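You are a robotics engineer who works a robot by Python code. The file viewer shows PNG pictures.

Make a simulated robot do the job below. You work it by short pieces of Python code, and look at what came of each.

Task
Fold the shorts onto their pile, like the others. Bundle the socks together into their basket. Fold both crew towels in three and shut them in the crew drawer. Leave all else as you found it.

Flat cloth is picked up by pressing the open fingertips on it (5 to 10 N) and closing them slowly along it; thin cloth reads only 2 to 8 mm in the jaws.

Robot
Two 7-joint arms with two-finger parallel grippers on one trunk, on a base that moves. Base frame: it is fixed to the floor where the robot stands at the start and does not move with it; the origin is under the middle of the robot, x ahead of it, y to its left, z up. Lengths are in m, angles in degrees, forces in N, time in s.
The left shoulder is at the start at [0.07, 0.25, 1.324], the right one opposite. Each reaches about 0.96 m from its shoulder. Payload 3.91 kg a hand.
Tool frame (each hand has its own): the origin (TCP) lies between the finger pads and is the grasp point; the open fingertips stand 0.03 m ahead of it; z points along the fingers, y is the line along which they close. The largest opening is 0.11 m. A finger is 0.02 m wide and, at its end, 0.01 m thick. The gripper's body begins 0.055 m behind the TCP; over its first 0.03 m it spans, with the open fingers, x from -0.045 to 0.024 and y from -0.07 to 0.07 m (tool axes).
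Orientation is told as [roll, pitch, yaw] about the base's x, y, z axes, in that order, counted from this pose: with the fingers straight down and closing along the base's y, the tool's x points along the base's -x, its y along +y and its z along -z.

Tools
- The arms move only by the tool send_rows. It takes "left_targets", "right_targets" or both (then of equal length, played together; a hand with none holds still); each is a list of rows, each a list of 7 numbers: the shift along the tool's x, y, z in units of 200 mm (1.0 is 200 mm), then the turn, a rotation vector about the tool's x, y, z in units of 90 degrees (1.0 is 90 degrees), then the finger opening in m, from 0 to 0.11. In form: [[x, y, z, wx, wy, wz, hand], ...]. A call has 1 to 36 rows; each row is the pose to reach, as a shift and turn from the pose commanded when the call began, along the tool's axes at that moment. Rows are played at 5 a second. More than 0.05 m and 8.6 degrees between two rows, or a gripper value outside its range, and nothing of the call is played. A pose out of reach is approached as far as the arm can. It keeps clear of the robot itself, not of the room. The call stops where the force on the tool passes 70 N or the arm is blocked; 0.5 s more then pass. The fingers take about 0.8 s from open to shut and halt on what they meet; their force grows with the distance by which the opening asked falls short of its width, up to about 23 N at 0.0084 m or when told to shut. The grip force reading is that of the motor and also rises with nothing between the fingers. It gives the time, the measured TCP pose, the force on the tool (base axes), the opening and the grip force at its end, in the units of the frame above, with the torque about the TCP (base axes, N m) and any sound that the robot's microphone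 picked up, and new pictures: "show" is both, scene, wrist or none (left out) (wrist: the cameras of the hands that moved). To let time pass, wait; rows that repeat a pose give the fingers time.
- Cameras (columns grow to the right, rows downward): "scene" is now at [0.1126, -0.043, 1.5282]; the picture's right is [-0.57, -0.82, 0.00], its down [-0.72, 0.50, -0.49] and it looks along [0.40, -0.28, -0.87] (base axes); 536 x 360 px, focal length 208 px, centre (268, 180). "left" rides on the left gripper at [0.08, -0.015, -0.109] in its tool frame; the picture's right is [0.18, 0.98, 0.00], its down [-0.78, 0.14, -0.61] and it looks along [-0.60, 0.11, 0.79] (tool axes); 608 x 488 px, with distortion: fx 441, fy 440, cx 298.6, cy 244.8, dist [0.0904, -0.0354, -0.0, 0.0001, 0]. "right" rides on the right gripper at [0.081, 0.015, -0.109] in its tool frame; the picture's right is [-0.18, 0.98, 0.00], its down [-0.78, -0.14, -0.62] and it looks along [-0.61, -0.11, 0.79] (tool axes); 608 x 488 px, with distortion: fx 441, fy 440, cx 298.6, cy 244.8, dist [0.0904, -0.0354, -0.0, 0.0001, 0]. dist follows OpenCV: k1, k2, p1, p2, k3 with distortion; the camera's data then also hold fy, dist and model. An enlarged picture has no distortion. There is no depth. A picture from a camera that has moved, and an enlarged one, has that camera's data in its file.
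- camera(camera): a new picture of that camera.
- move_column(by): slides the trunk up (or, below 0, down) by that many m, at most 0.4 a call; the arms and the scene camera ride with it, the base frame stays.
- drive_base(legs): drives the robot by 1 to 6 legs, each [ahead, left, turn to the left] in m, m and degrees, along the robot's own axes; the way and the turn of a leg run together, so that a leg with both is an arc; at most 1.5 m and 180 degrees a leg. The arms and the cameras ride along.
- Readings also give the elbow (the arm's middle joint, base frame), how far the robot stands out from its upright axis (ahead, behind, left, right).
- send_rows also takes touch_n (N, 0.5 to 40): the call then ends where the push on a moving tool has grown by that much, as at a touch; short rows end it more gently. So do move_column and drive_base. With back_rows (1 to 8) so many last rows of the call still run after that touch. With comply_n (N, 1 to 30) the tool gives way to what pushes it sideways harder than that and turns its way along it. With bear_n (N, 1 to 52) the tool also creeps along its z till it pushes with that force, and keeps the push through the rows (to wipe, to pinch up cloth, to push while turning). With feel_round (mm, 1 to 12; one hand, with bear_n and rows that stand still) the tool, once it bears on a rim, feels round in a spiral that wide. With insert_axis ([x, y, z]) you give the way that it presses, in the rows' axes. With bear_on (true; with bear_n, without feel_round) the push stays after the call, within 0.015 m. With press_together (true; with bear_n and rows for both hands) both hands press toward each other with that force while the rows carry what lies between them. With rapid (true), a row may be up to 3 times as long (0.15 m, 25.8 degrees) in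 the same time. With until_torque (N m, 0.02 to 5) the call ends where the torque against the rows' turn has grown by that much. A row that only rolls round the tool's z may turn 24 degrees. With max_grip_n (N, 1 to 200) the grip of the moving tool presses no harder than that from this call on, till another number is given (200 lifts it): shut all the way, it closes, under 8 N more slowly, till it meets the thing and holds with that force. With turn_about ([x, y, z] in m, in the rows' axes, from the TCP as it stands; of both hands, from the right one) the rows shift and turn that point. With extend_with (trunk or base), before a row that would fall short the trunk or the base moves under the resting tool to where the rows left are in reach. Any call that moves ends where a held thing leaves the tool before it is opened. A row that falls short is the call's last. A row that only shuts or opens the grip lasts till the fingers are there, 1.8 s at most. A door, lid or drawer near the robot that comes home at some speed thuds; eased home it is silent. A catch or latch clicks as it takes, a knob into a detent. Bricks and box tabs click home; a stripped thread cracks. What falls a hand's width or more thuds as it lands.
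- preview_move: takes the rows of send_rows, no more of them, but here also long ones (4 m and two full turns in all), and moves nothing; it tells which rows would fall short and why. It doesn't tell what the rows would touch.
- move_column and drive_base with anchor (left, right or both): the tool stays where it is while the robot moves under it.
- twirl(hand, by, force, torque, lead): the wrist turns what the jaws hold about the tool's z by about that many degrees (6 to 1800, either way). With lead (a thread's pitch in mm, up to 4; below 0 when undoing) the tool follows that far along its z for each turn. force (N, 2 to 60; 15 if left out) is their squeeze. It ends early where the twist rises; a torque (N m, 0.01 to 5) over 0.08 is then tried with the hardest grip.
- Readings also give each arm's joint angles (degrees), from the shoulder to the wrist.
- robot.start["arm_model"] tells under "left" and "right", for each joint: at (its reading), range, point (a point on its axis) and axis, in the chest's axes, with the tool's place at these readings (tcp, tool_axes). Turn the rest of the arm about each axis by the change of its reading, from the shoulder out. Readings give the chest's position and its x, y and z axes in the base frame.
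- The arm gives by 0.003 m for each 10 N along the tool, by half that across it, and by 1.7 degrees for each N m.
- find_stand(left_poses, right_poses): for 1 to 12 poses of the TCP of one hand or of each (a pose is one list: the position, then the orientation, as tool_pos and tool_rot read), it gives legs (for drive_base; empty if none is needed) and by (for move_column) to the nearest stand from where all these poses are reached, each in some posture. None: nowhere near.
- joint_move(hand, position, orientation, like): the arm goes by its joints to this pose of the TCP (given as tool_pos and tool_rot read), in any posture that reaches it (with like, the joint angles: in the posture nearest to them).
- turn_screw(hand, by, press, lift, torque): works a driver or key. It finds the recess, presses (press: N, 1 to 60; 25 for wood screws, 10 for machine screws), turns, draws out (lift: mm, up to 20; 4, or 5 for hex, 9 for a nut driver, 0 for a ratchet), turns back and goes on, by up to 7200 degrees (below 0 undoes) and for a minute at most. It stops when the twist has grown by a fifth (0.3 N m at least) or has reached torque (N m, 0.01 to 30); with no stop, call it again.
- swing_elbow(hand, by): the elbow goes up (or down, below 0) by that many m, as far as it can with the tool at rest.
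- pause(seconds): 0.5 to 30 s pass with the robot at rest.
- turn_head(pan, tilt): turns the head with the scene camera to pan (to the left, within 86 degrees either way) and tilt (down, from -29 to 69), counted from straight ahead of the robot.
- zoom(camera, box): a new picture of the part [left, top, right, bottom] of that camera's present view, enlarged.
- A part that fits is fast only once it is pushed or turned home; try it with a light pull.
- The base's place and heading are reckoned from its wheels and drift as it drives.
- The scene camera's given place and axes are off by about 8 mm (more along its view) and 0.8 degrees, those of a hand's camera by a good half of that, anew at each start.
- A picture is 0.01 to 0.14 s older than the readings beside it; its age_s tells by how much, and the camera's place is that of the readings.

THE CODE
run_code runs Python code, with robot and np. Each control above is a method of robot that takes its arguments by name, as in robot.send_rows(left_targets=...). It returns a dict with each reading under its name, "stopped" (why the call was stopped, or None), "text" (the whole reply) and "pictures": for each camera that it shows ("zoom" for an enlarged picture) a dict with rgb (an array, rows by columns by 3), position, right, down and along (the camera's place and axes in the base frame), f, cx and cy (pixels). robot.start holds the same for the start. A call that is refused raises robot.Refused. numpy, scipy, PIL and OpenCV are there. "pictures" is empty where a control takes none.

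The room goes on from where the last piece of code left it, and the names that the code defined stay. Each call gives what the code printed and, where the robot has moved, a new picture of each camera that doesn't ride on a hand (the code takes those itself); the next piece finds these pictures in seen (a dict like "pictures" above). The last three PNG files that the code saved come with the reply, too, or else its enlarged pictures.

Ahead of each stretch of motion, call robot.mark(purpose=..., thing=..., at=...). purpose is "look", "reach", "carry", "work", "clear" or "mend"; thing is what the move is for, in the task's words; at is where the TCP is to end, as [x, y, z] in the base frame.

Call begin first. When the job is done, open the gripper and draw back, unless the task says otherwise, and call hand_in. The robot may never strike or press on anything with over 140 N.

Request:
begin()

```text
The code runs in /workdir/runs/start0.
time: 0.0
left_tool_pos: [0.4232, -0.0239, 0.8703]
left_tool_rot: [0.3, 0.1, 0.1]
left_ft_force: [0.0, 0.0, 0.0]
left_wrist_torque: [0.0, 0.0, 0.0]
left_gripper_width: 0.1099
left_grip_force: 0.0
left_joint angles: [41.4, 15.1, -76.6, 102.0, 43.9, -96.7, 78.4]
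left_elbow: [0.3321, 0.3359, 1.0342]
right_tool_pos: [0.3503, -0.4668, 0.8901]
right_tool_rot: [-0.5, 0.2, -0.1]
right_ft_force: [0.0, 0.0, 0.0]
right_wrist_torque: [0.0, 0.0, 0.0]
right_gripper_width: 0.1099
right_grip_force: 0.1
right_joint angles: [-6.3, 82.8, -30.9, 119.0, 62.5, -62.7, 37.7]
right_elbow: [0.08, -0.646, 1.2619]
trunk travel left (down, up): [-0.759, 0.181]
robot x, y, heading: [-0.0016, 0.0012, -0.2]
stands out: [0.47, 0.29, 0.4, 0.72]
chest position: [0.0036, -0.0021, 1.3235]
chest axes: [[1.0, 0.0, -0.0026], [0.0, 1.0, 0.0017], [0.0026, -0.0017, 1.0]]
head pan, tilt: [-34.6, 60.5]
at 0 s; pictures: scene
```

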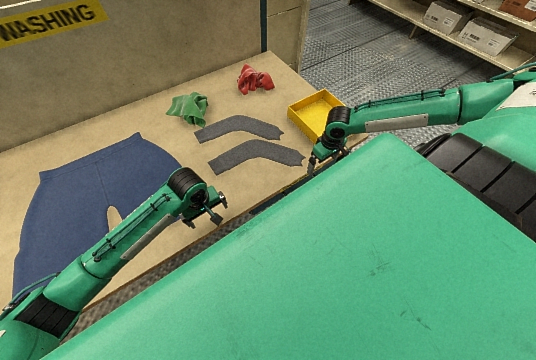

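```python
from PIL import Image
import cv2, json
print(robot.start.keys())
print(robot.start['arm_model'])
def save(pic,name,scale=1):
    im=Image.fromarray(np.asarray(pic['rgb']).astype(np.uint8))
    if scale!=1: im=im.resize((int(im.width*scale),int(im.height*scale)),Image.LANCZOS)
    im.save(name)
robot.mark(purpose='look',thing='table',at=[0.4232,-0.0239,0.8703])
r=robot.turn_head(pan=0,tilt=45)
print(r['text'])
P0=r['pictures']['scene']; print({k:v for k,v in P0.items() if k!='rgb'})
save(P0,'a.png',2)
```

```text
dict_keys(['stopped', 'text', 'time', 'left_tool_pos', 'left_tool_rot', 'left_ft_force', 'left_wrist_torque', 'left_gripper_width', 'left_grip_force', 'left_joint angles', 'left_elbow', 'right_tool_pos', 'right_tool_rot', 'right_ft_force', 'right_wrist_torque', 'right_gripper_width', 'right_grip_force', 'right_joint angles', 'right_elbow', 'trunk travel left (down, up)', 'robot x, y, heading', 'stands out', 'chest position', 'chest axes', 'head pan, tilt', 'pictures', 'arm_model'])
{'left': {'at': [41.43, 15.12, -76.62, 101.97, 43.86, -96.72, 78.36], 'range': [[-66.0, 170.0], [-23.0, 147.0], [-147.0, 147.0], [2.0, 144.0], [-164.0, 164.0], [-115.0, 115.0], [-172.0, 172.0]], 'point': [[0.0666, 0.1767, 0.0002], [0.0666, 0.2523, 0.0001], [0.1434, 0.2834, -0.0866], [0.3296, 0.3373, -0.2897], [0.3674, 0.2234, -0.2902], [0.4181, -0.0214, -0.2611], [0.4182, -0.0213, -0.3161]], 'axis': [[0.0, -1.0, 0.0017], [0.7481, 0.0011, 0.6636], [-0.6406, -0.2596, 0.7226], [-0.6877, -0.2246, -0.6903], [-0.2013, 0.9727, -0.1159], [-0.9792, -0.203, -0.0029], [-0.0026, -0.0017, 1.0]], 'slides': [False, False, False, False, False, False, False], 'tcp': [0.4186, -0.021, -0.4511], 'tool_axes': [[-1.0, -0.0012, -0.0026], [-0.0012, 1.0, 0.0017], [0.0026, 0.0017, -1.0]]}, 'right': {'at':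 [-6.3, 82.8, -30.94, 119.04, 62.54, -62.66, 37.73], 'range': [[-66.0, 170.0], [-23.0, 147.0], [-147.0, 147.0], [2.0, 144.0], [-164.0, 164.0], [-115.0, 115.0], [-172.0, 172.0]], 'point': [[0.0666, -0.1721, 0.0008], [0.0666, -0.2477, 0.0009], [0.065, -0.3668, -0.0138], [0.0772, -0.6434, -0.0602], [0.1681, -0.5965, -0.1232], [0.3453, -0.4614, -0.2399], [0.3454, -0.462, -0.2949]], 'axis': [[0.0, -1.0, 0.0017], [-0.9942, 0.0002, 0.1071], [-0.0134, -0.9923, -0.123], [0.6024, -0.1062, 0.7911], [0.7043, 0.5371, -0.4642], [0.6111, -0.7915, 0.0113], [0.0025, -0.0123, -0.9999]], 'slides': [False, False, False, False, False, False, False], 'tcp': [0.3457, -0.4637, -0.4299], 'tool_axes': [[-1.0, 0.001, -0.0026], [0.001, 0.9999, -0.0123], [0.0025, -0.0123, -0.9999]]}}
time: 1.4
left_tool_pos: [0.4233, -0.0243, 0.8705]
left_tool_rot: [0.4, 0.2, 0.1]
left_ft_force: [0.0, 0.0, 0.1]
left_wrist_torque: [0.0, 0.0, 0.0]
left_gripper_width: 0.1099
left_grip_force: 0.1
left_joint angles: [41.5, 15.0, -76.6, 101.9, 43.9, -96.8, 78.4]
left_elbow: [0.3329, 0.335, 1.034]
right_tool_pos: [0.3505, -0.4671, 0.8899]
right_tool_rot: [-0.4, 0.2, -0.1]
right_ft_force: [0.0, 0.1, 0.2]
right_wrist_torque: [-0.01, 0.01, 0.0]
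right_gripper_width: 0.1099
right_grip_force: 0.1
right_joint angles: [-6.3, 82.8, -30.9, 118.9, 62.7, -62.7, 37.6]
right_elbow: [0.08, -0.646, 1.2619]
trunk travel left (down, up): [-0.759, 0.181]
robot x, y, heading: [-0.0016, 0.0012, -0.2]
stands out: [0.47, 0.29, 0.4, 0.72]
chest position: [0.0036, -0.0021, 1.3235]
chest axes: [[1.0, 0.0, -0.0026], [0.0, 1.0, 0.0017], [0.0026, -0.0017, 1.0]]
head pan, tilt: [0.0, 45.0]
{'position': array([ 0.1428, -0.0027,  1.5501]), 'right': array([ 0.    , -1.    , -0.0017]), 'down': array([-0.7085,  0.0012, -0.7057]), 'along': array([ 0.7057,  0.0012, -0.7085]), 'f': 207.9, 'cx': 268.0, 'cy': 180.0, 'age_s': 0.029}
at 1 s; pictures: scene, a.png
```

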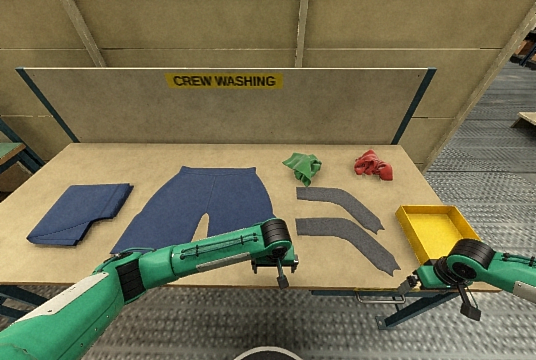

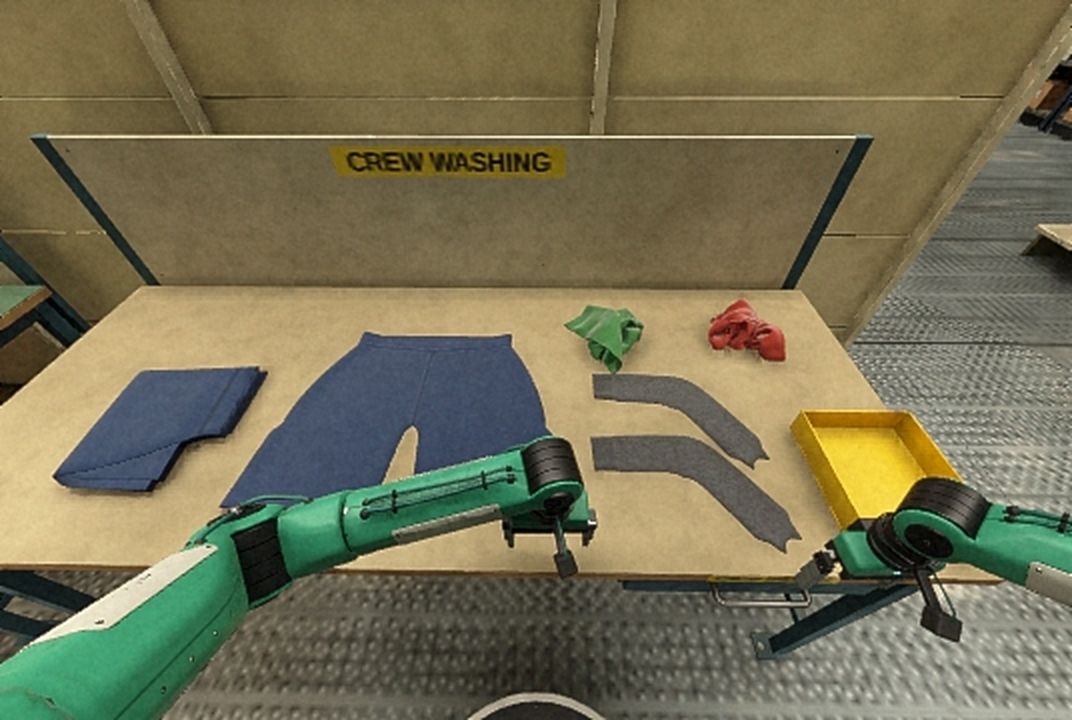

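```python
def Z(box,name,cam='scene'):
    r=robot.zoom(camera=cam,box=box)
    p=r['pictures']['zoom']; save(p,name); return p
z1=Z([10,160,160,260],'z1.png'); z2=Z([270,135,410,228],'z2.png'); z3=Z([290,250,470,350],'z3.png')
print({k:v for k,v in z1.items() if k!='rgb'}, z1['rgb'].shape)
```

```text
{'position': array([ 0.1428, -0.0027,  1.5501]), 'right': array([ 0.    , -1.    , -0.0017]), 'down': array([-0.7085,  0.0012, -0.7057]), 'along': array([ 0.7057,  0.0012, -0.7085]), 'f': 742.8, 'cx': 921.9, 'cy': 72.8, 'age_s': 0.029} (360, 536, 3)
at 1 s; pictures: z1.png, z2.png, z3.png
```

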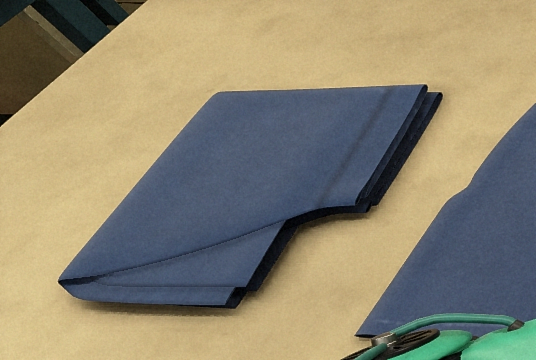

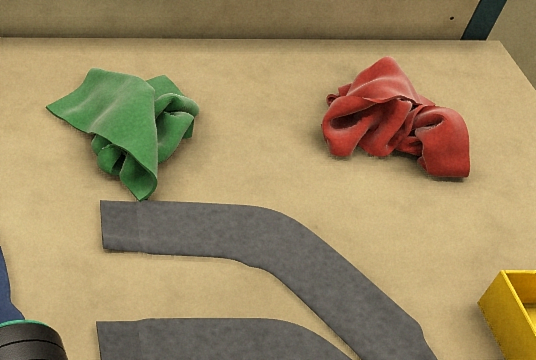

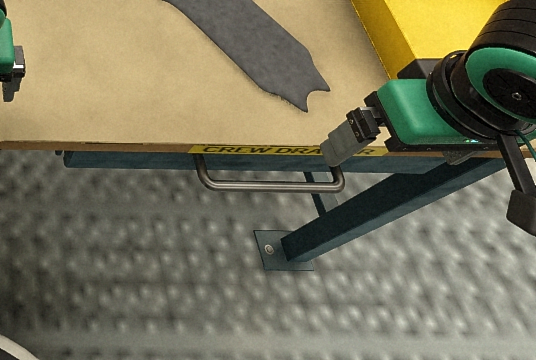

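```python
L0=robot.camera(camera='left')['pictures']['left']; R0=robot.camera(camera='right')['pictures']['right']
for p in (L0,R0): print({k:v for k,v in p.items() if k!='rgb'})
save(L0,'l.png',1.5); save(R0,'r.png',1.5)
z=Z([100,150,300,284],'z1.png'); save(z,'z1.png',2)
```

```text
{'position': array([ 0.3437, -0.0399,  0.9785]), 'right': array([-0.1785,  0.984 ,  0.0063]), 'down': array([0.7778, 0.1372, 0.6133]), 'along': array([ 0.6026,  0.1144, -0.7899]), 'f': 441.0, 'cx': 298.6, 'cy': 244.8, 'fy': 440.0, 'dist': array([ 0.0904, -0.0354, -0.    ,  0.0001,  0.    ]), 'model': 'radial', 'age_s': 0.052}
{'position': array([ 0.2704, -0.4519,  0.9982]), 'right': array([ 0.18  ,  0.9836, -0.0087]), 'down': array([ 0.7777, -0.1369,  0.6136]), 'along': array([ 0.6023, -0.1172, -0.7896]), 'f': 441.0, 'cx': 298.6, 'cy': 244.8, 'fy': 440.0, 'dist': array([ 0.0904, -0.0354, -0.    ,  0.0001,  0.    ]), 'model': 'radial', 'age_s': 0.033}
at 1 s; pictures: l.png, r.png, z1.png
```

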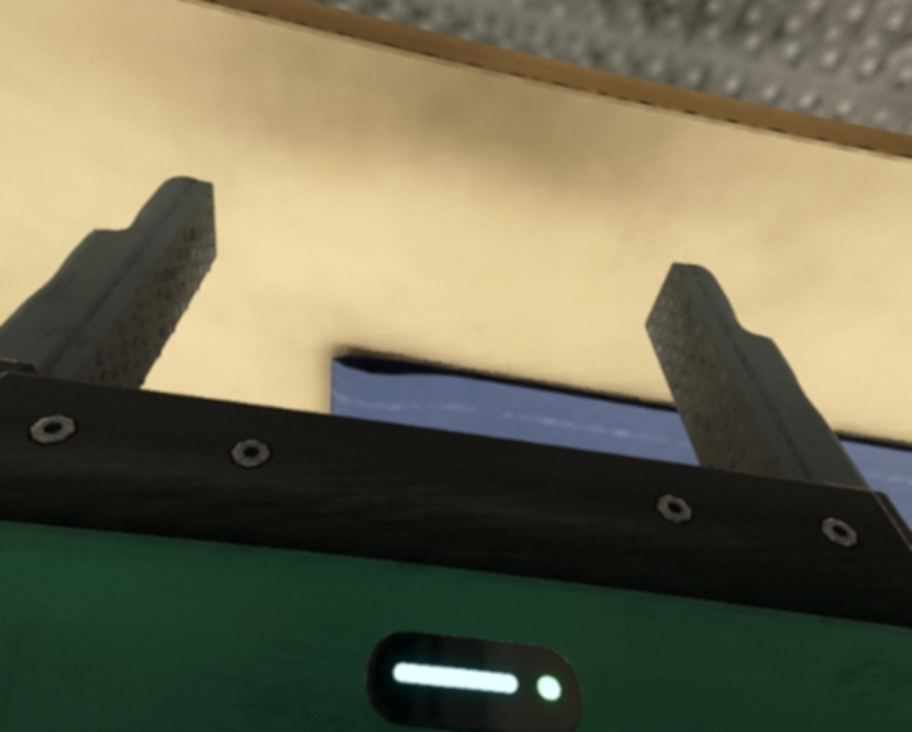

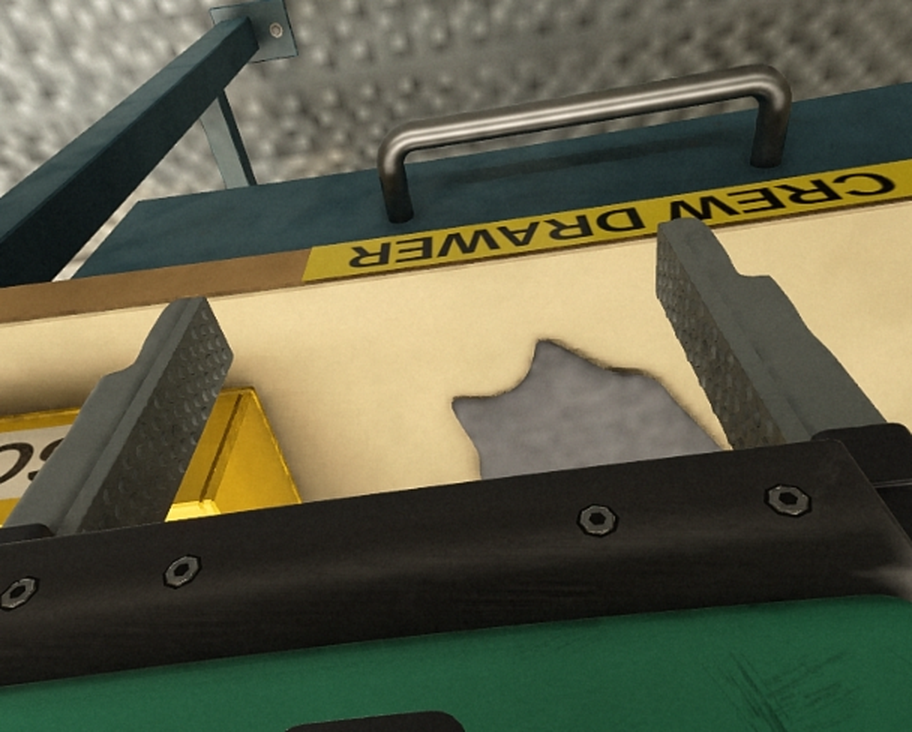

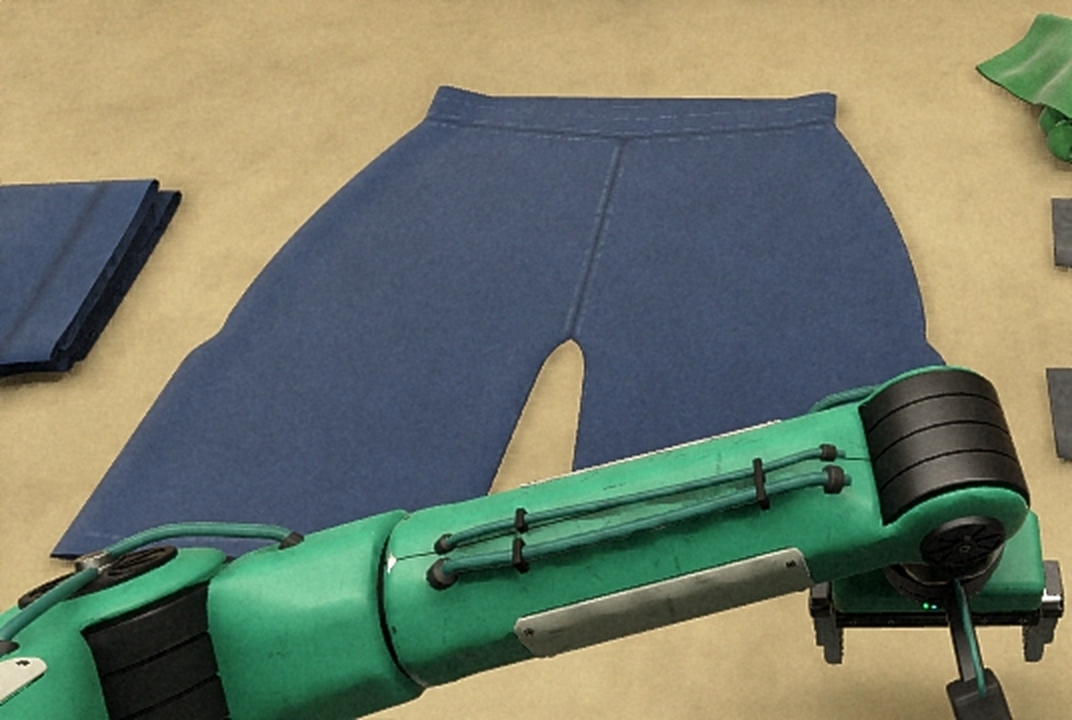

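```python
def ray(p,u,v):
    if 'dist' in p and p.get('dist') is not None:
        K=np.array([[p['f'],0,p['cx']],[0,p.get('fy',p['f']),p['cy']],[0,0,1]])
        x,y=cv2.undistortPoints(np.array([[[u,v]]],float),K,np.array(p['dist'],float))[0,0]
    else: x,y=(u-p['cx'])/p['f'],(v-p['cy'])/p['f']
    d=np.array(p['along'])+x*np.array(p['right'])+y*np.array(p['down'])
    return np.array(p['position']),d/np.linalg.norm(d)
def onz(p,u,v,z):
    o,d=ray(p,u,v); return o+d*(z-o[2])/d[2]
def tri(*obs):
    A=np.zeros((3,3));b=np.zeros(3);rs=[ray(*o) for o in obs]
    for o,d in rs:
        M=np.eye(3)-np.outer(d,d);A+=M;b+=M@o
    X=np.linalg.solve(A,b)
    return X,[round(float(np.linalg.norm(np.cross(X-o,d))),4) for o,d in rs]
def proj(p,X):
    X=np.asarray(X,float)-np.array(p['position'])
    zz=X@np.array(p['along']);x=X@np.array(p['right'])/zz;y=X@np.array(p['down'])/zz
    if p.get('dist') is not None:
        k=p['dist'];r2=x*x+y*y;s=1+k[0]*r2+k[1]*r2*r2
        s=np.where(r2<1.5,s,1)
        x=x*s;y=y*s
    u=p['cx']+p['f']*x; v=p['cy']+p.get('fy',p['f'])*y
    return np.where(zz>0,u,-1e4),np.where(zz>0,v,-1e4)
print(tri((z3,307,111),(R0,540/1.5,340/1.5)))
print(tri((z3,330,90),(R0,453/1.5,398/1.5)))
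print('handle',tri((z3,210,185),(R0,770/1.5,78/1.5)), tri((z3,338,186),(R0,395/1.5,138/1.5)))
print('foot bolt',tri((z3,269,249),(R0,276/1.5,30/1.5)))
print('label', tri((z3,190,145),(R0,912/1.5,195/1.5)))
```

```text
(array([ 0.42145711, -0.44472705,  0.78854044]), [0.0017, 0.0017])
(array([ 0.44560291, -0.4831139 ,  0.78827977]), [0.0012, 0.0012])
handle (array([ 0.36708239, -0.33835036,  0.70283154]), [0.0031, 0.0031]) (array([ 0.36504228, -0.49594442,  0.69910133]), [0.0013, 0.0013])
foot bolt (array([ 0.44684137, -0.757513  , -0.12307508]), [0.0032, 0.0032])
label (array([ 0.39661796, -0.30633948,  0.76070711]), [0.0053, 0.0053])
at 1 s; pictures: none, as the robot has not moved
```

```python
from PIL import ImageDraw
TZ=0.785
def tiles(cam='scene',boxes=None):
    out=[]
    for b in boxes:
        out.append(robot.zoom(camera=cam,box=b)['pictures']['zoom'])
    return out
def ortho(pics,xr,yr,z,res=0.001,name=None,grid=0.05,pts=None):
    xs=np.arange(xr[1],xr[0],-res); ys=np.arange(yr[1],yr[0],-res)
    X,Y=np.meshgrid(xs,ys,indexing='ij'); W=np.stack([X,Y,np.full_like(X,z)],-1)
    img=np.zeros(X.shape+(3,),np.uint8)
    for p in pics:
        u,v=proj(p,W); rgb=np.asarray(p['rgb']).astype(np.uint8)
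        h,w=rgb.shape[:2]
        m=(u>=0.5)&(u<=w-1)&(v>=0.5)&(v<=h-1)
        s=cv2.remap(rgb,(u-0.5).astype(np.float32),(v-0.5).astype(np.float32),cv2.INTER_CUBIC,borderMode=cv2.BORDER_REPLICATE)
        img[m]=s[m]
    if name:
        im=Image.fromarray(img); d=ImageDraw.Draw(im,'RGBA')
        if grid:
            for x in np.arange(np.ceil(xr[0]/grid)*grid,xr[1],grid):
                r=(xr[1]-x)/res; d.line([(0,r),(im.width,r)],fill=(255,255,255,70)); d.text((2,r-11),'%.2f'%x,fill=(255,255,0,255))
            for y in np.arange(np.ceil(yr[0]/grid)*grid,yr[1],grid):
                c=(yr[1]-y)/res; d.line([(c,0),(c,im.height)],fill=(255,255,255,70)); d.text((c+2,2),'%.2f'%y,fill=(255,255,0,255))
        for q in (pts or []):
            c=(yr[1]-q[1])/res; r=(xr[1]-q[0])/res; d.ellipse([c-3,r-3,c+3,r+3],outline=(255,0,255,255),width=2)
        im.save(name)
    return img
def zoomworld(xr,yr,z,nx=1,ny=1,cam='scene'):
    base=robot.camera(camera=cam)['pictures'][cam]
    h,w=base['rgb'].shape[:2]
    out=[base]
    for i in range(nx):
        for j in range(ny):
            x0=xr[0]+(xr[1]-xr[0])*i/nx; x1=xr[0]+(xr[1]-xr[0])*(i+1)/nx
            y0=yr[0]+(yr[1]-yr[0])*j/ny; y1=yr[0]+(yr[1]-yr[0])*(j+1)/ny
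            u,v=proj(base,np.array([[x0,y0,z],[x0,y1,z],[x1,y0,z],[x1,y1,z]]))
            b=[max(0,u.min()-2),max(0,v.min()-2),min(w,u.max()+2),min(h,v.max()+2)]
            if b[2]-b[0]<8 or b[3]-b[1]<8: continue
            try: out.append(robot.zoom(camera=cam,box=[int(t) for t in b])['pictures']['zoom'])
            except Exception as e: print('zoom fail',b,e)
    return out
def topview(xr,yr,name,z=None,res=0.001,nx=2,ny=2,grid=0.05,pts=None):
    z=TZ if z is None else z
    ps=zoomworld(xr,yr,z,nx,ny); ortho(ps,xr,yr,z,res,name,grid,pts); return ps
M0=topview((0.33,1.2),(-0.9,1.25),'map.png',res=0.0015,nx=2,ny=5,grid=0.1)
ortho(M0,(0.4,1.05),(-0.1,1.05),TZ,0.0009,'m1.png')
ortho(M0,(0.33,1.15),(-0.85,0.05),TZ,0.0009,'m2.png');
```

```text
at 1 s; pictures: map.png, m1.png, m2.png
```

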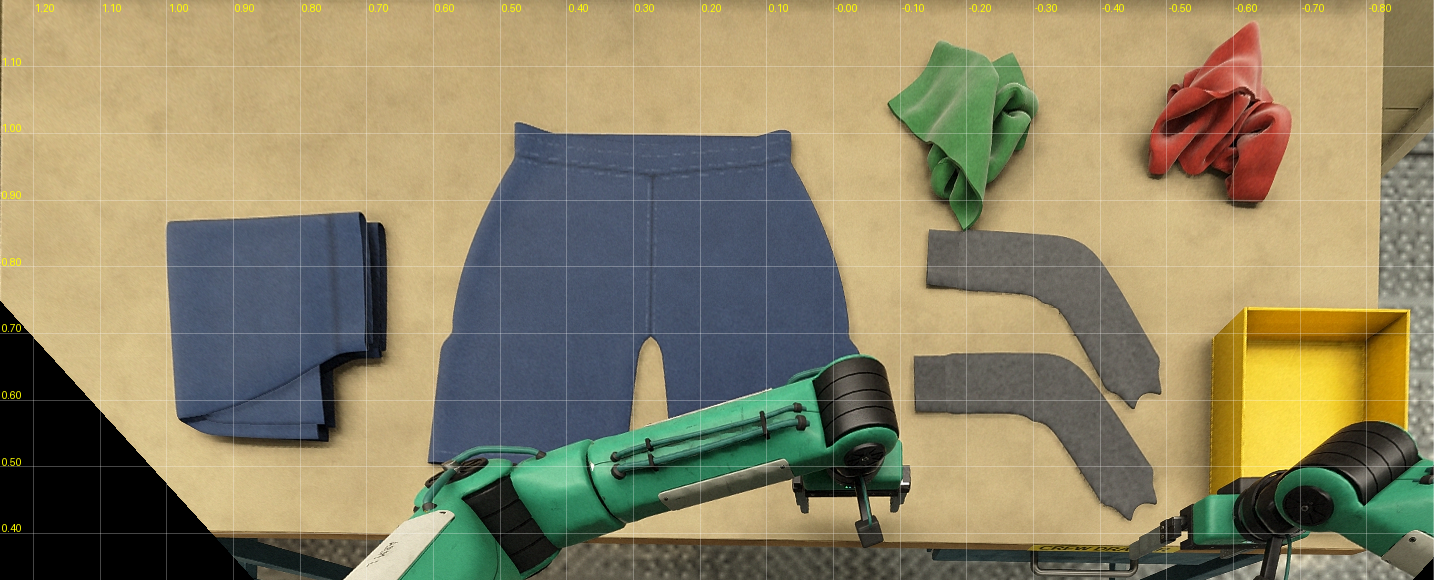

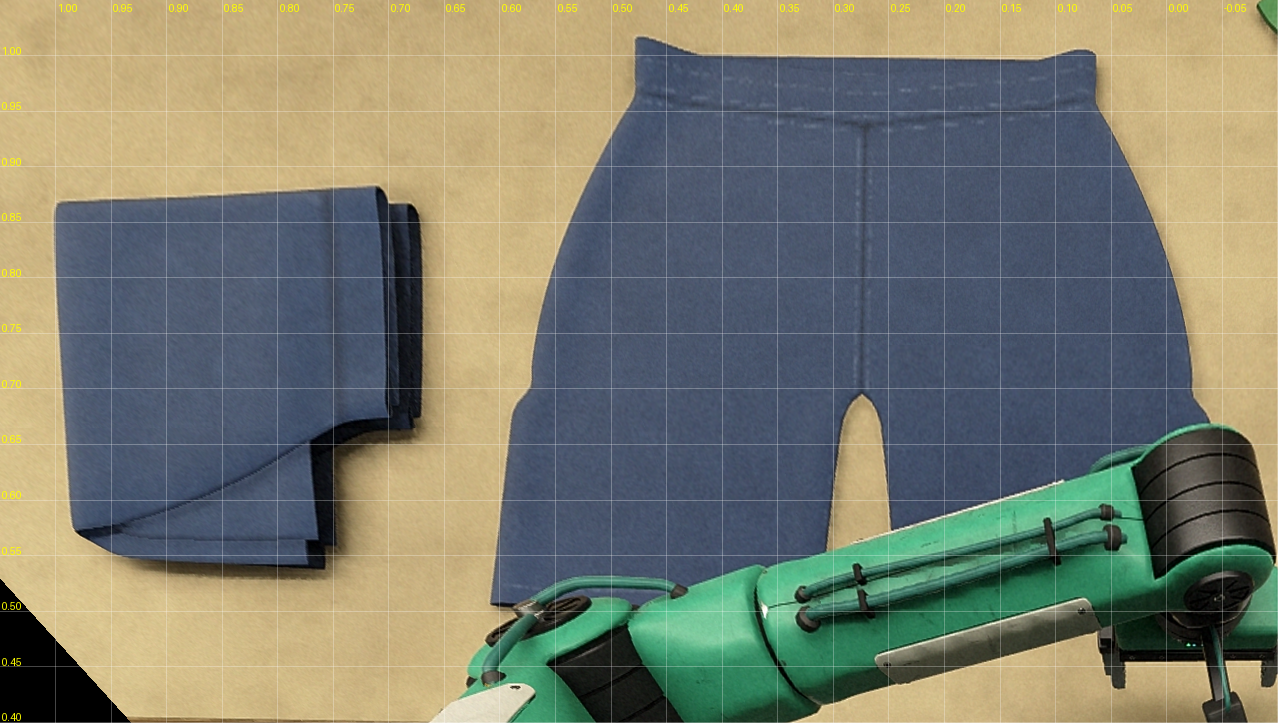

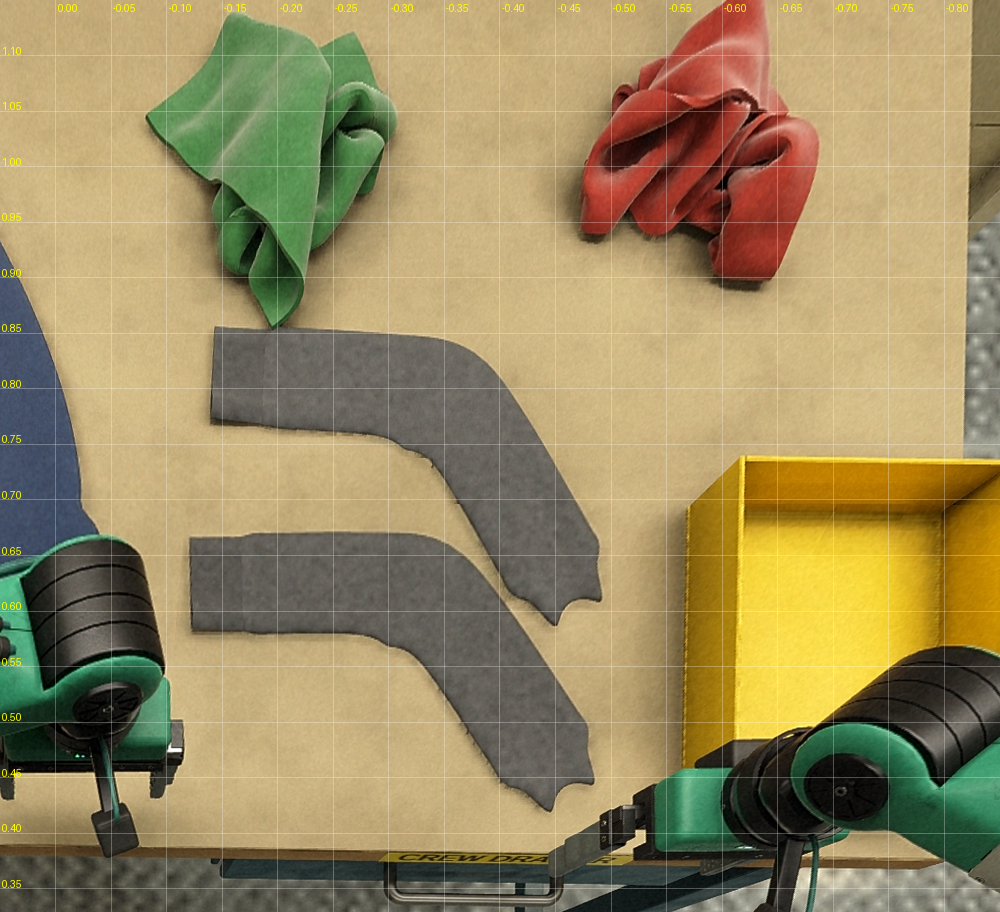

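```python
import time
from scipy.spatial.transform import Rotation as Rot, Slerp
from scipy.optimize import least_squares
R00=np.diag([-1.,1,-1])
def RM(rpy): return Rot.from_euler('xyz',rpy,degrees=True).as_matrix()@R00
def RPY(R): return Rot.from_matrix(R@R00).as_euler('xyz',degrees=True)
S=dict(r) if 'left_tool_pos' in r else dict(robot.start)
def upd(r):
    for k,v in r.items():
        if k not in('pictures',): S[k]=v
    return r
def pose(h): return np.array(S[h+'_tool_pos'],float),RM(S[h+'_tool_rot']),float(S[h+'_gripper_width'])
def brief(r):
    print('t',r.get('time'),'stopped:',r.get('stopped'))
    for h in('left','right'):
        print(' ',h,r[h+'_tool_pos'],r[h+'_tool_rot'],'F',r[h+'_ft_force'],'w',r[h+'_gripper_width'],'g',r[h+'_grip_force'],'el',r[h+'_elbow'],'q',r[h+'_joint angles'])
    known=('time','left_','right_','trunk','robot x','stands','chest','head')
    for l in r['text'].split('\n'):
        if not l.startswith(known): print('  #',l)
AM=robot.start['arm_model']
def fk(h,q):
    m=AM[h]; R=np.eye(3); t=np.zeros(3); pts=[]
    for i in range(7):
        a=np.array(m['axis'][i]);a=a/np.linalg.norm(a);p=np.array(m['point'][i])
        pts.append(R@p+t)
        Ri=Rot.from_rotvec(a*np.radians(q[i]-m['at'][i])).as_matrix()
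        t=R@(p-Ri@p)+t; R=R@Ri
    return R@np.array(m['tcp'])+t, R@np.array(m['tool_axes']).T, np.array(pts)
print(fk('left',S['left_joint angles'])[:2], S['robot x, y, heading'])
def Rz(d): return Rot.from_euler('z',d,degrees=True).as_matrix()
def rows_from(p0,R0,seq):
    out=[]
    for p,R,w in seq:
        d=R0.T@(np.asarray(p)-p0)/0.2; rv=Rot.from_matrix(R0.T@R).as_rotvec()/(np.pi/2)
        out.append([float(x) for x in(*d,*rv,min(0.11,max(0,w)))])
    return out
def prev(L=None,Rr=None,stand=None):
    # preview poses (world) as if the robot stood at stand=(x,y,heading,dz)
    kw={}
    bx,by,bh=S['robot x, y, heading']
    for h,seq in(('left',L),('right',Rr)):
        if seq is None: continue
        s2=[]
        for p,o,w in seq:
            p=np.array(p,float);R=RM(o) if np.ndim(o)==1 else o
            if stand is not None:
                A=Rz(bh-stand[2]); p=A@(p-np.array([stand[0],stand[1],stand[3]]))+np.array([bx,by,0]); R=A@R
            s2.append((p,R,w))
        p0,R0,_=pose(h); kw[h+'_targets']=rows_from(p0,R0,s2)
    r=robot.preview_move(**kw); return r['text']
for st in [(0.17,0.45,-30,0),(0.17,0.55,-30,0),(0.17,0.4,-40,0),(0.15,0.42,-45,-0.05),(0.15,0.35,-45,0)]:
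    L=[([0.965,0.47,0.9],[0,0,0],.05),([0.965,0.47,0.815],[0,0,0],.05),([0.965,0.38,0.93],[0,0,0],0),([0.965,0.273,1.0],[0,0,0],0),([0.965,0.16,0.93],[0,-10,0],0),([0.965,0.076,0.83],[0,-20,0],0)]
    Rr=[([0.535,0.3,0.9],[0,0,0],.05),([0.535,0.595,0.815],[0,0,0],.05),([0.535,0.45,1.0],[0,0,0],0),([0.535,0.273,1.1],[0,0,0],0),([0.535,0.1,1.0],[0,0,0],0),([0.535,-0.05,0.83],[0,0,0],0)]
    print(st,prev(L,Rr,st))
```

```text
(array([ 0.41895663, -0.02176375, -0.45047261]), array([[-0.99999934, -0.0015283 ,  0.00267809],
       [-0.00152742,  0.99999905,  0.00197592],
       [-0.00267907,  0.00197494, -0.99999929]])) [-0.0016, 0.0012, -0.2]
(0.17, 0.45, -30, 0) left hand would fall short: row 6 (row 6: joint 4 at its end (1 is at the shoulder); short by 0.127 m and 10.0 degrees; no clear posture reaches the last pose from here; it does with the base 0.1 m ahead and 0.0 to the left and the trunk moved by -0.15; with extend_with the robot looks for a place from which the rows are in reach)
right hand would fall short: row 2, 3 (row 2: the arm would meet the robot's body; short by 0.077 m and 0.0 degrees; another posture of the arm reaches the last pose; with extend_with the robot looks for a place from which the rows are in reach)
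(0.17, 0.55, -30, 0) left hand would fall short: row 5, 6 (row 5: the arm is stretched; short by 0.132 m and 10.0 degrees; no clear posture reaches the last pose from here; it does with the base 0.2 m ahead and 0.0 to the left and the trunk moved by -0.15; with extend_with the robot looks for a place from which the rows are in reach)
(0.17, 0.4, -40, 0) right hand would fall short: row 2, 3 (row 2: the arm would meet the robot's body; short by 0.186 m and 0.0 degrees; another posture of the arm reaches the last pose; with extend_with the robot looks for a place from which the rows are in reach)
(0.15, 0.42, -45, -0.05) right hand would fall short: row 2, 3, 4 (row 2: the arm would meet the robot's body; short by 0.218 m and 0.0 degrees; another posture of the arm reaches the last pose; with extend_with the robot looks for a place from which the rows are in reach)
(0.15, 0.35, -45, 0) right hand would fall short: row 2, 3, 4 (row 2: the arm would meet the robot's body; short by 0.285 m and 0.0 degrees; another posture of the arm reaches the last pose; with extend_with the robot looks for a place from which the rows are in reach)
at 1 s; pictures: scene
```

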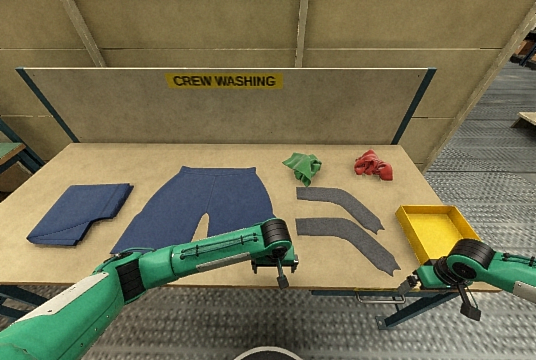

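```python
def prev2(L=None,Rr=None):
    kw={}
    bx,by,bh=S['robot x, y, heading']
    for h,seq in(('left',L),('right',Rr)):
        if seq is None: continue
        s2=[]
        for p,o,w,st in seq:
            p=np.array(p,float);R=RM(o) if np.ndim(o)==1 else o
            if st is not None:
                A=Rz(bh-st[2]); p=A@(p-np.array([st[0],st[1],st[3]]))+np.array([bx,by,0]); R=A@R
            s2.append((p,R,w))
        p0,R0,_=pose(h); kw[h+'_targets']=rows_from(p0,R0,s2)
    return robot.preview_move(**kw)['text']
for hd in(-20,-30):
  for dz in (-0.03,-0.08):
    for y1,y2 in((0.55,0.28),(0.58,0.25),(0.52,0.25)):
        s1=(0.17,y1,hd,dz); s2=(0.17,y2,hd,dz); d=(y1-y2)/2
        L=[([0.965,0.46,0.93],[0,-12,0],.05,s1),([0.965,0.46,0.815],[0,-12,0],.05,s1),([0.965,0.273+d,0.92],[0,-12,0],0,s1),([0.965,0.273-d,0.92],[0,-12,0],0,s2),([0.965,0.11,0.88],[10,-12,0],0,s2),([0.965,0.076,0.83],[20,-12,0],0,s2)]
        Rr=[([0.535,0.58,0.93],[0,0,0],.05,s1),([0.535,0.58,0.815],[0,0,0],.05,s1),([0.535,0.273+d,1.05],[0,0,0],0,s1),([0.535,0.273-d,1.05],[0,0,0],0,s2),([0.535,0.05,0.96],[10,0,0],0,s2),([0.535,-0.05,0.83],[25,0,0],0,s2)]
        print(hd,dz,y1,y2,prev2(L,Rr)[:330])
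```

```text
-20 -0.03 0.55 0.28 left hand would fall short: row 6 (row 6: joint 4 at its end (1 is at the shoulder); short by 0.054 m and 9.0 degrees; the last pose is in reach with the trunk moved by -0.25 m; with extend_with the robot looks for a place from which the rows are in reach)
-20 -0.03 0.58 0.25 left hand would fall short: row 6 (row 6: joint 4 at its end (1 is at the shoulder); short by 0.036 m and 6.0 degrees; the last pose is in reach with the trunk moved by -0.15 m; with extend_with the robot looks for a place from which the rows are in reach)
-20 -0.03 0.52 0.25 left hand would fall short: row 6 (row 6: joint 4 at its end (1 is at the shoulder); short by 0.036 m and 6.0 degrees; the last pose is in reach with the trunk moved by -0.15 m; with extend_with the robot looks for a place from which the rows are in reach)
-20 -0.08 0.55 0.28 left hand would fall short: row 6 (row 6: the arm is stretched; short by 0.038 m and 6.0 degrees; the last pose is in reach with the trunk moved by -0.2 m; with extend_with the robot looks for a place from which the rows are in reach)
-20 -0.08 0.58 0.25 left hand would fall short: row 6 (row 6: the arm is stretched; short by 0.019 m and 4.0 degrees; the last pose is in reach with the trunk moved by -0.1 m; with extend_with the robot looks for a place from which the rows are in reach)
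-20 -0.08 0.52 0.25 left hand would fall short: row 6 (row 6: the arm is stretched; short by 0.019 m and 4.0 degrees; the last pose is in reach with the trunk moved by -0.1 m; with extend_with the robot looks for a place from which the rows are in reach)
-30 -0.03 0.55 0.28 left hand would fall short: row 6 (row 6: the arm is stretched; short by 0.01 m and 2.0 degrees; the last pose is in reach with the trunk moved by -0.05 m; with extend_with the robot looks for a place from which the rows are in reach)
-30 -0.03 0.58 0.25 every row is in reach
-30 -0.03 0.52 0.25 every row is in reach
-30 -0.08 0.55 0.28 every row is in reach
-30 -0.08 0.58 0.25 every row is in reach
-30 -0.08 0.52 0.25 every row is in reach
at 1 s; pictures: scene
```

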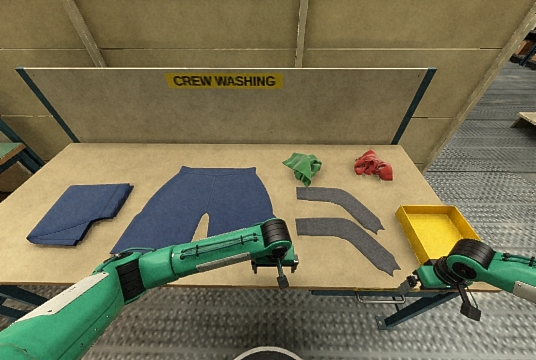

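```python
from scipy.interpolate import PchipInterpolator, CubicSpline
def leg_to(x,y,hd):
    bx,by,bh=S['robot x, y, heading']
    d=(Rz(-bh)@np.array([x-bx,y-by,0]))[:2]; th=np.radians(hd-bh)
    if abs(th)>1e-4:
        d=(Rz(-np.degrees(th)/2)[:2,:2]@d)*(th/2)/np.sin(th/2)
    return [float(d[0]),float(d[1]),float(hd-bh)]
def drive(x,y,hd,**kw):
    r=upd(robot.drive_base(legs=[leg_to(x,y,hd)],**kw)); print('base',r['robot x, y, heading'],r['stands out']); return r
CMDW={'left':0.11,'right':0.11}
def plan(L=None,R=None,step=0.04,astep=7.5,n=None,ease=True,start=None):
    # waypoints: (pos, rpy|matrix|None, opening|None); both lists of equal length
    hs={h:s for h,s in(('left',L),('right',R)) if s is not None}
    K=len(next(iter(hs.values()))); D={}
    for h,s in hs.items():
        assert len(s)==K
        p0,R0,_=pose(h); P=[p0];Rs=[R0];W=[CMDW[h]]
        for p,o,w in s:
            P.append(P[-1] if p is None else np.array(p,float)); Rs.append(Rs[-1] if o is None else (RM(o) if np.ndim(o)==1 else np.array(o))); W.append(W[-1] if w is None else w)
        D[h]=(np.array(P),Rot.from_matrix(np.array(Rs)),np.array(W))
    seg=np.zeros(K)
    for h,(P,Rs,W) in D.items():
        seg=np.maximum(seg,np.linalg.norm(np.diff(P,axis=0),axis=1)/step)
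        seg=np.maximum(seg,np.degrees((Rs[:-1].inv()*Rs[1:]).magnitude())/astep)
        seg=np.maximum(seg,np.abs(np.diff(W))/0.03)
    seg=np.maximum(seg,0.3); T=np.r_[0,np.cumsum(seg)]
    N=n or int(np.ceil(T[-1]+(1.5 if ease else 0)))
    while True:
        v=np.ones(N)
        if ease and N>=4: v[0]=0.55;v[-1]=0.35;v[-2]=0.75
        t=np.cumsum(v)/v.sum()*T[-1]; t[-1]=T[-1]; t=np.minimum(t,T[-1])
        out={};ok=True
        for h,(P,Rs,W) in D.items():
            pp=PchipInterpolator(T,P)(t) if K>1 else P[0]+np.outer(t/T[-1],P[1]-P[0])
            rr=Slerp(T,Rs)(t); ww=np.interp(t,T,W)
            dp=np.linalg.norm(np.diff(np.vstack([P[:1],pp]),axis=0),axis=1).max()
            ra=Rot.concatenate([Rs[0],rr]); da=np.degrees((ra[:-1].inv()*ra[1:]).magnitude()).max()
            if dp>0.049 or da>8.4: ok=False
            out[h]=[(pp[i],rr[i].as_matrix(),float(ww[i])) for i in range(N)]
        if ok: return out
        N+=1
def play(pl,check=True,show=None,quiet=False,**kw):
    N=len(next(iter(pl.values()))); i=0; base={h:pose(h)[:2] for h in pl}
    nch=int(np.ceil(N/36)); sz=int(np.ceil(N/nch))
    while i<N:
        a={h+'_targets':rows_from(*base[h],s[i:i+sz]) for h,s in pl.items()}
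        if check:
            t=robot.preview_move(**a)['text']
            if 'fall short' in t: print('PREVIEW',t); return None
        if show: kw['show']=show
        r=upd(robot.send_rows(**a,**kw))
        for h,s in pl.items(): CMDW[h]=s[min(i+sz,N)-1][2]; base[h]=s[min(i+sz,N)-1][:2]
        i+=sz
        if r['stopped']: break
    if not quiet: brief(r)
    return r
def move(L=None,R=None,step=0.04,astep=7.5,n=None,ease=True,**kw): return play(plan(L,R,step,astep,n,ease),**kw)
def head(pan,tilt): return upd(robot.turn_head(pan=pan,tilt=tilt))
def cam(c): return robot.camera(camera=c)['pictures'][c]
robot.mark(purpose='reach',thing='shorts',at=[0.965,0.46,0.815])
r=drive(0.17,0.53,-30); brief(r)
r=head(18,55)
M1=topview((0.38,1.15),(-0.15,1.1),'m1.png',res=0.001,nx=2,ny=3)
```

```text
base [0.1643, 0.5294, -29.8] [0.47, 0.29, 0.4, 0.72]
t 4.7 stopped: None
  left [0.5231, 0.2932, 0.8703] [0.4, 0.2, -29.6] F [0.3, 0.1, -0.1] w 0.1099 g 0.1 el [0.6232, 0.651, 1.0341] q [41.5, 15.0, -76.6, 101.8, 43.9, -96.8, 78.4]
  right [0.2411, -0.0558, 0.8893] [-0.4, 0.2, -29.7] F [-0.1, -0.1, 0.1] w 0.1099 g 0.2 el [-0.081, -0.0761, 1.2619] q [-6.3, 82.8, -30.9, 118.9, 62.7, -62.6, 37.5]
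at 6 s; pictures: scene, m1.png
```

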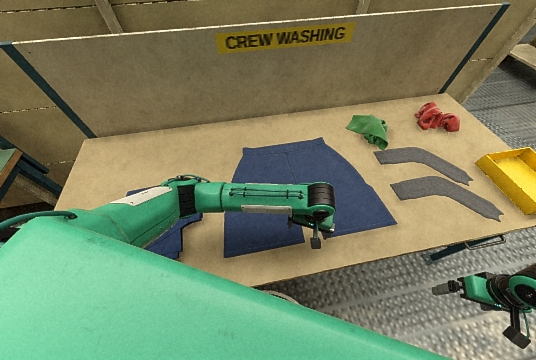

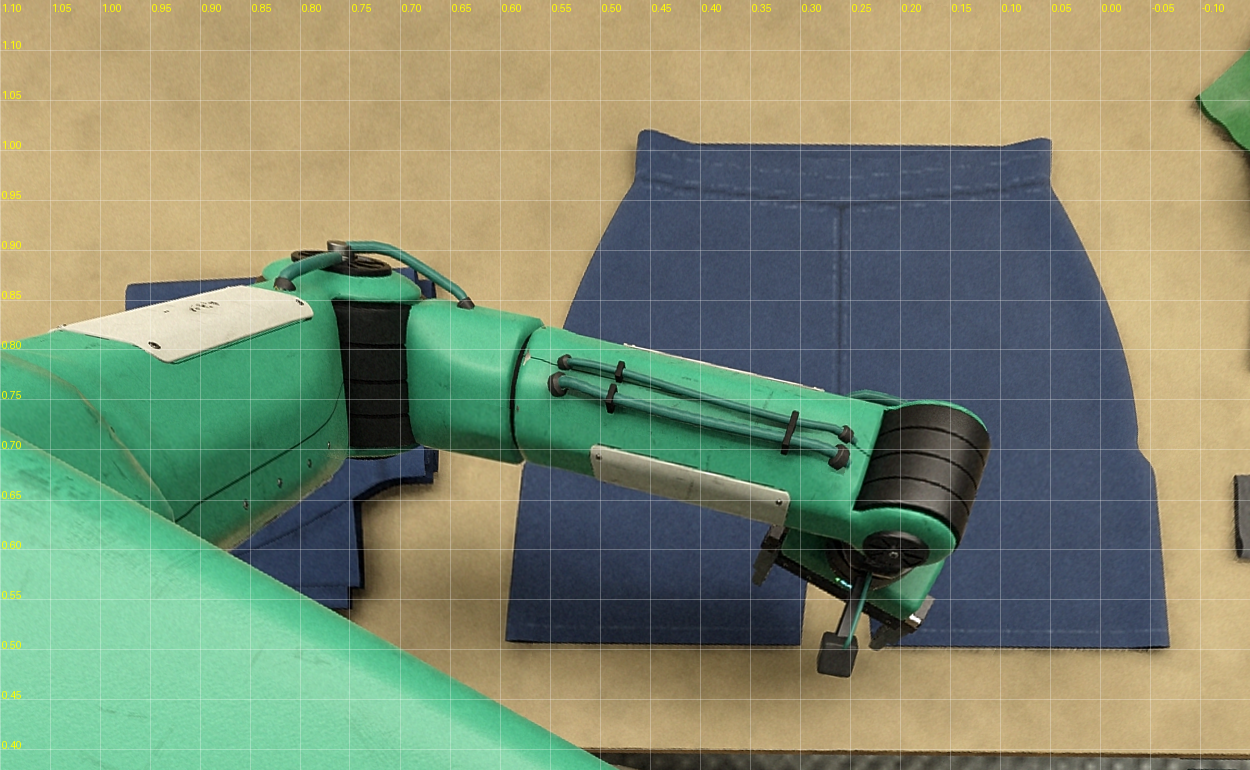

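```python
La=cam('left')
robot.mark(purpose='reach',thing='shorts',at=[0.97,0.44,0.89])
r=move(L=[([0.72,0.38,0.92],[0,0,-15],0.08),([0.97,0.44,0.89],[0,0,0],0.05)],R=[([0.38,0.2,0.93],[0,0,-15],0.08),([0.535,0.49,0.89],[0,0,0],0.05)])
Lb=cam('left');Rb=cam('right'); save(La,'a.png');save(Lb,'l.png',1.5);save(Rb,'r.png',1.5)
```

```text
t 10.8 stopped: None
  left [0.9694, 0.4411, 0.8904] [0.1, 0.0, -0.1] F [0.0, 0.1, -0.2] w 0.0504 g 0.1 el [0.705, 0.701, 1.134] q [56.7, 27.4, -57.0, 52.2, 57.3, -83.7, 47.6]
  right [0.5343, 0.4907, 0.8894] [-0.3, 0.0, 0.1] F [0.1, 0.0, 0.1] w 0.0508 g 0.0 el [0.353, 0.1708, 1.026] q [41.5, -2.1, -85.0, 98.0, 41.6, -101.0, 63.2]
  # left joints allow a turn about the tool's z of: [220.0, -130.0]
  # right joints allow a turn about the tool's z of: [100.0, -260.0]
at 11 s; pictures: scene, a.png, l.png, r.png
```

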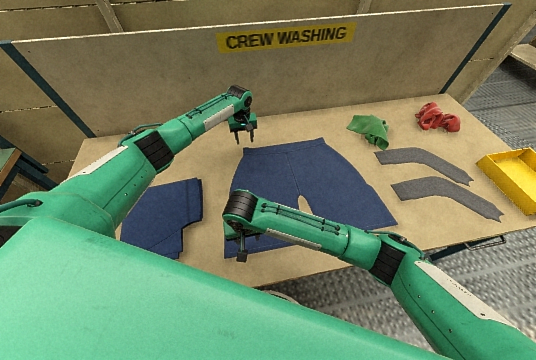

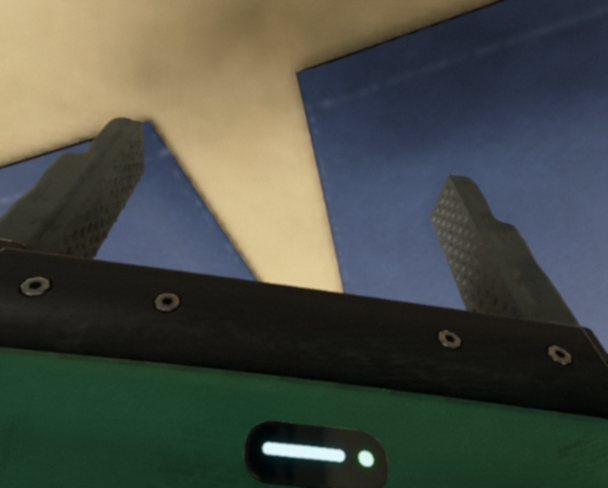

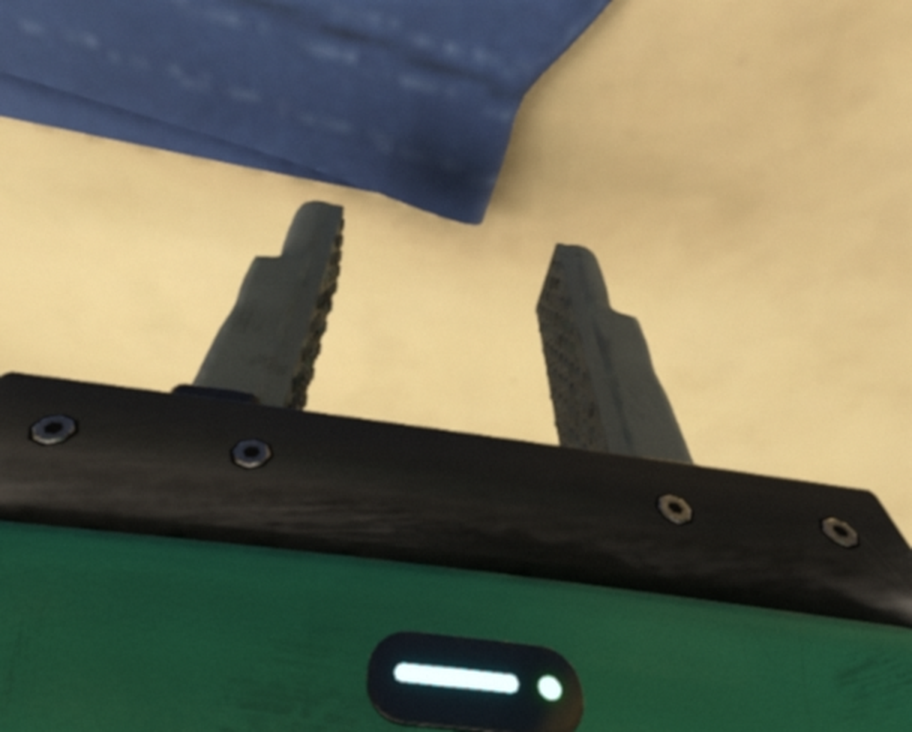

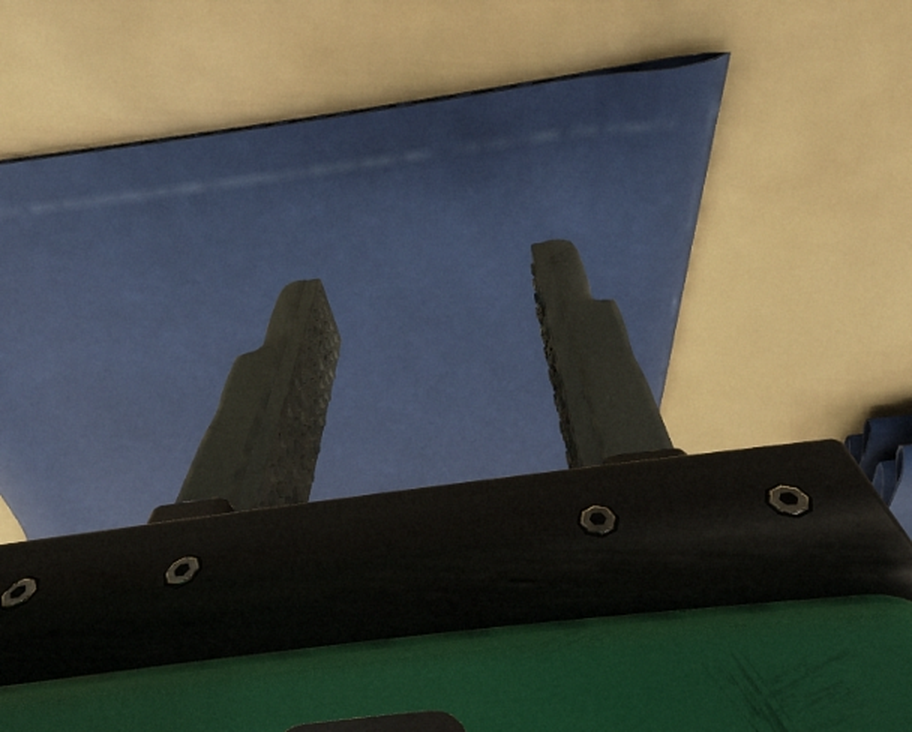

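```python
def pix(ps,X):
    # pixel of world point X in the last pic of ps that holds it
    for p in ps[::-1]:
        u,v=proj(p,np.array(X)); h,w=p['rgb'].shape[:2]
        if 0<u<w and 0<v<h: return (p,float(u),float(v))
print('waist corner',tri(pix(M1,[1.02,0.461,TZ]),(Lb,482/1.5,222/1.5)))
print('hem corner',tri(pix(M1,[0.508,0.594,TZ]),(Rb,730/1.5,53/1.5)))
print('hem inner',tri(pix(M1,[0.503,0.301,TZ]),(La,297,72)))
for z in (0.775,0.785,0.795,0.805):
    print(z,onz(Lb,482/1.5,222/1.5,z).round(4),onz(Rb,730/1.5,53/1.5,z).round(4),onz(La,297,72,z).round(4),onz(Lb,522/1.5,98/1.5,z).round(4))
sc=cam('scene'); z=Z([110,165,220,275],'z1.png'); save(z,'z1.png',2)
z=Z([450,130,536,230],'z2.png');
```

```text
waist corner (array([0.96854953, 0.45593248, 0.83395574]), [0.0069, 0.0069])
hem corner (array([0.54233754, 0.60934742, 0.68367449]), [0.0048, 0.0048])
hem inner (array([0.50118782, 0.30220949, 0.7900153 ]), [0.0004, 0.0004])
0.775 [0.993  0.4576 0.775 ] [0.52   0.5793 0.775 ] [0.5051 0.3008 0.775 ] [0.9488 0.4613 0.775 ]
0.785 [0.9883 0.4562 0.785 ] [0.5171 0.576  0.785 ] [0.5022 0.3017 0.785 ] [0.9462 0.4597 0.785 ]
0.795 [0.9837 0.4548 0.795 ] [0.5141 0.5726 0.795 ] [0.4994 0.3027 0.795 ] [0.9435 0.4581 0.795 ]
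0.805 [0.9791 0.4534 0.805 ] [0.5111 0.5693 0.805 ] [0.4966 0.3037 0.805 ] [0.9408 0.4566 0.805 ]
at 11 s; pictures: z1.png, z2.png
```

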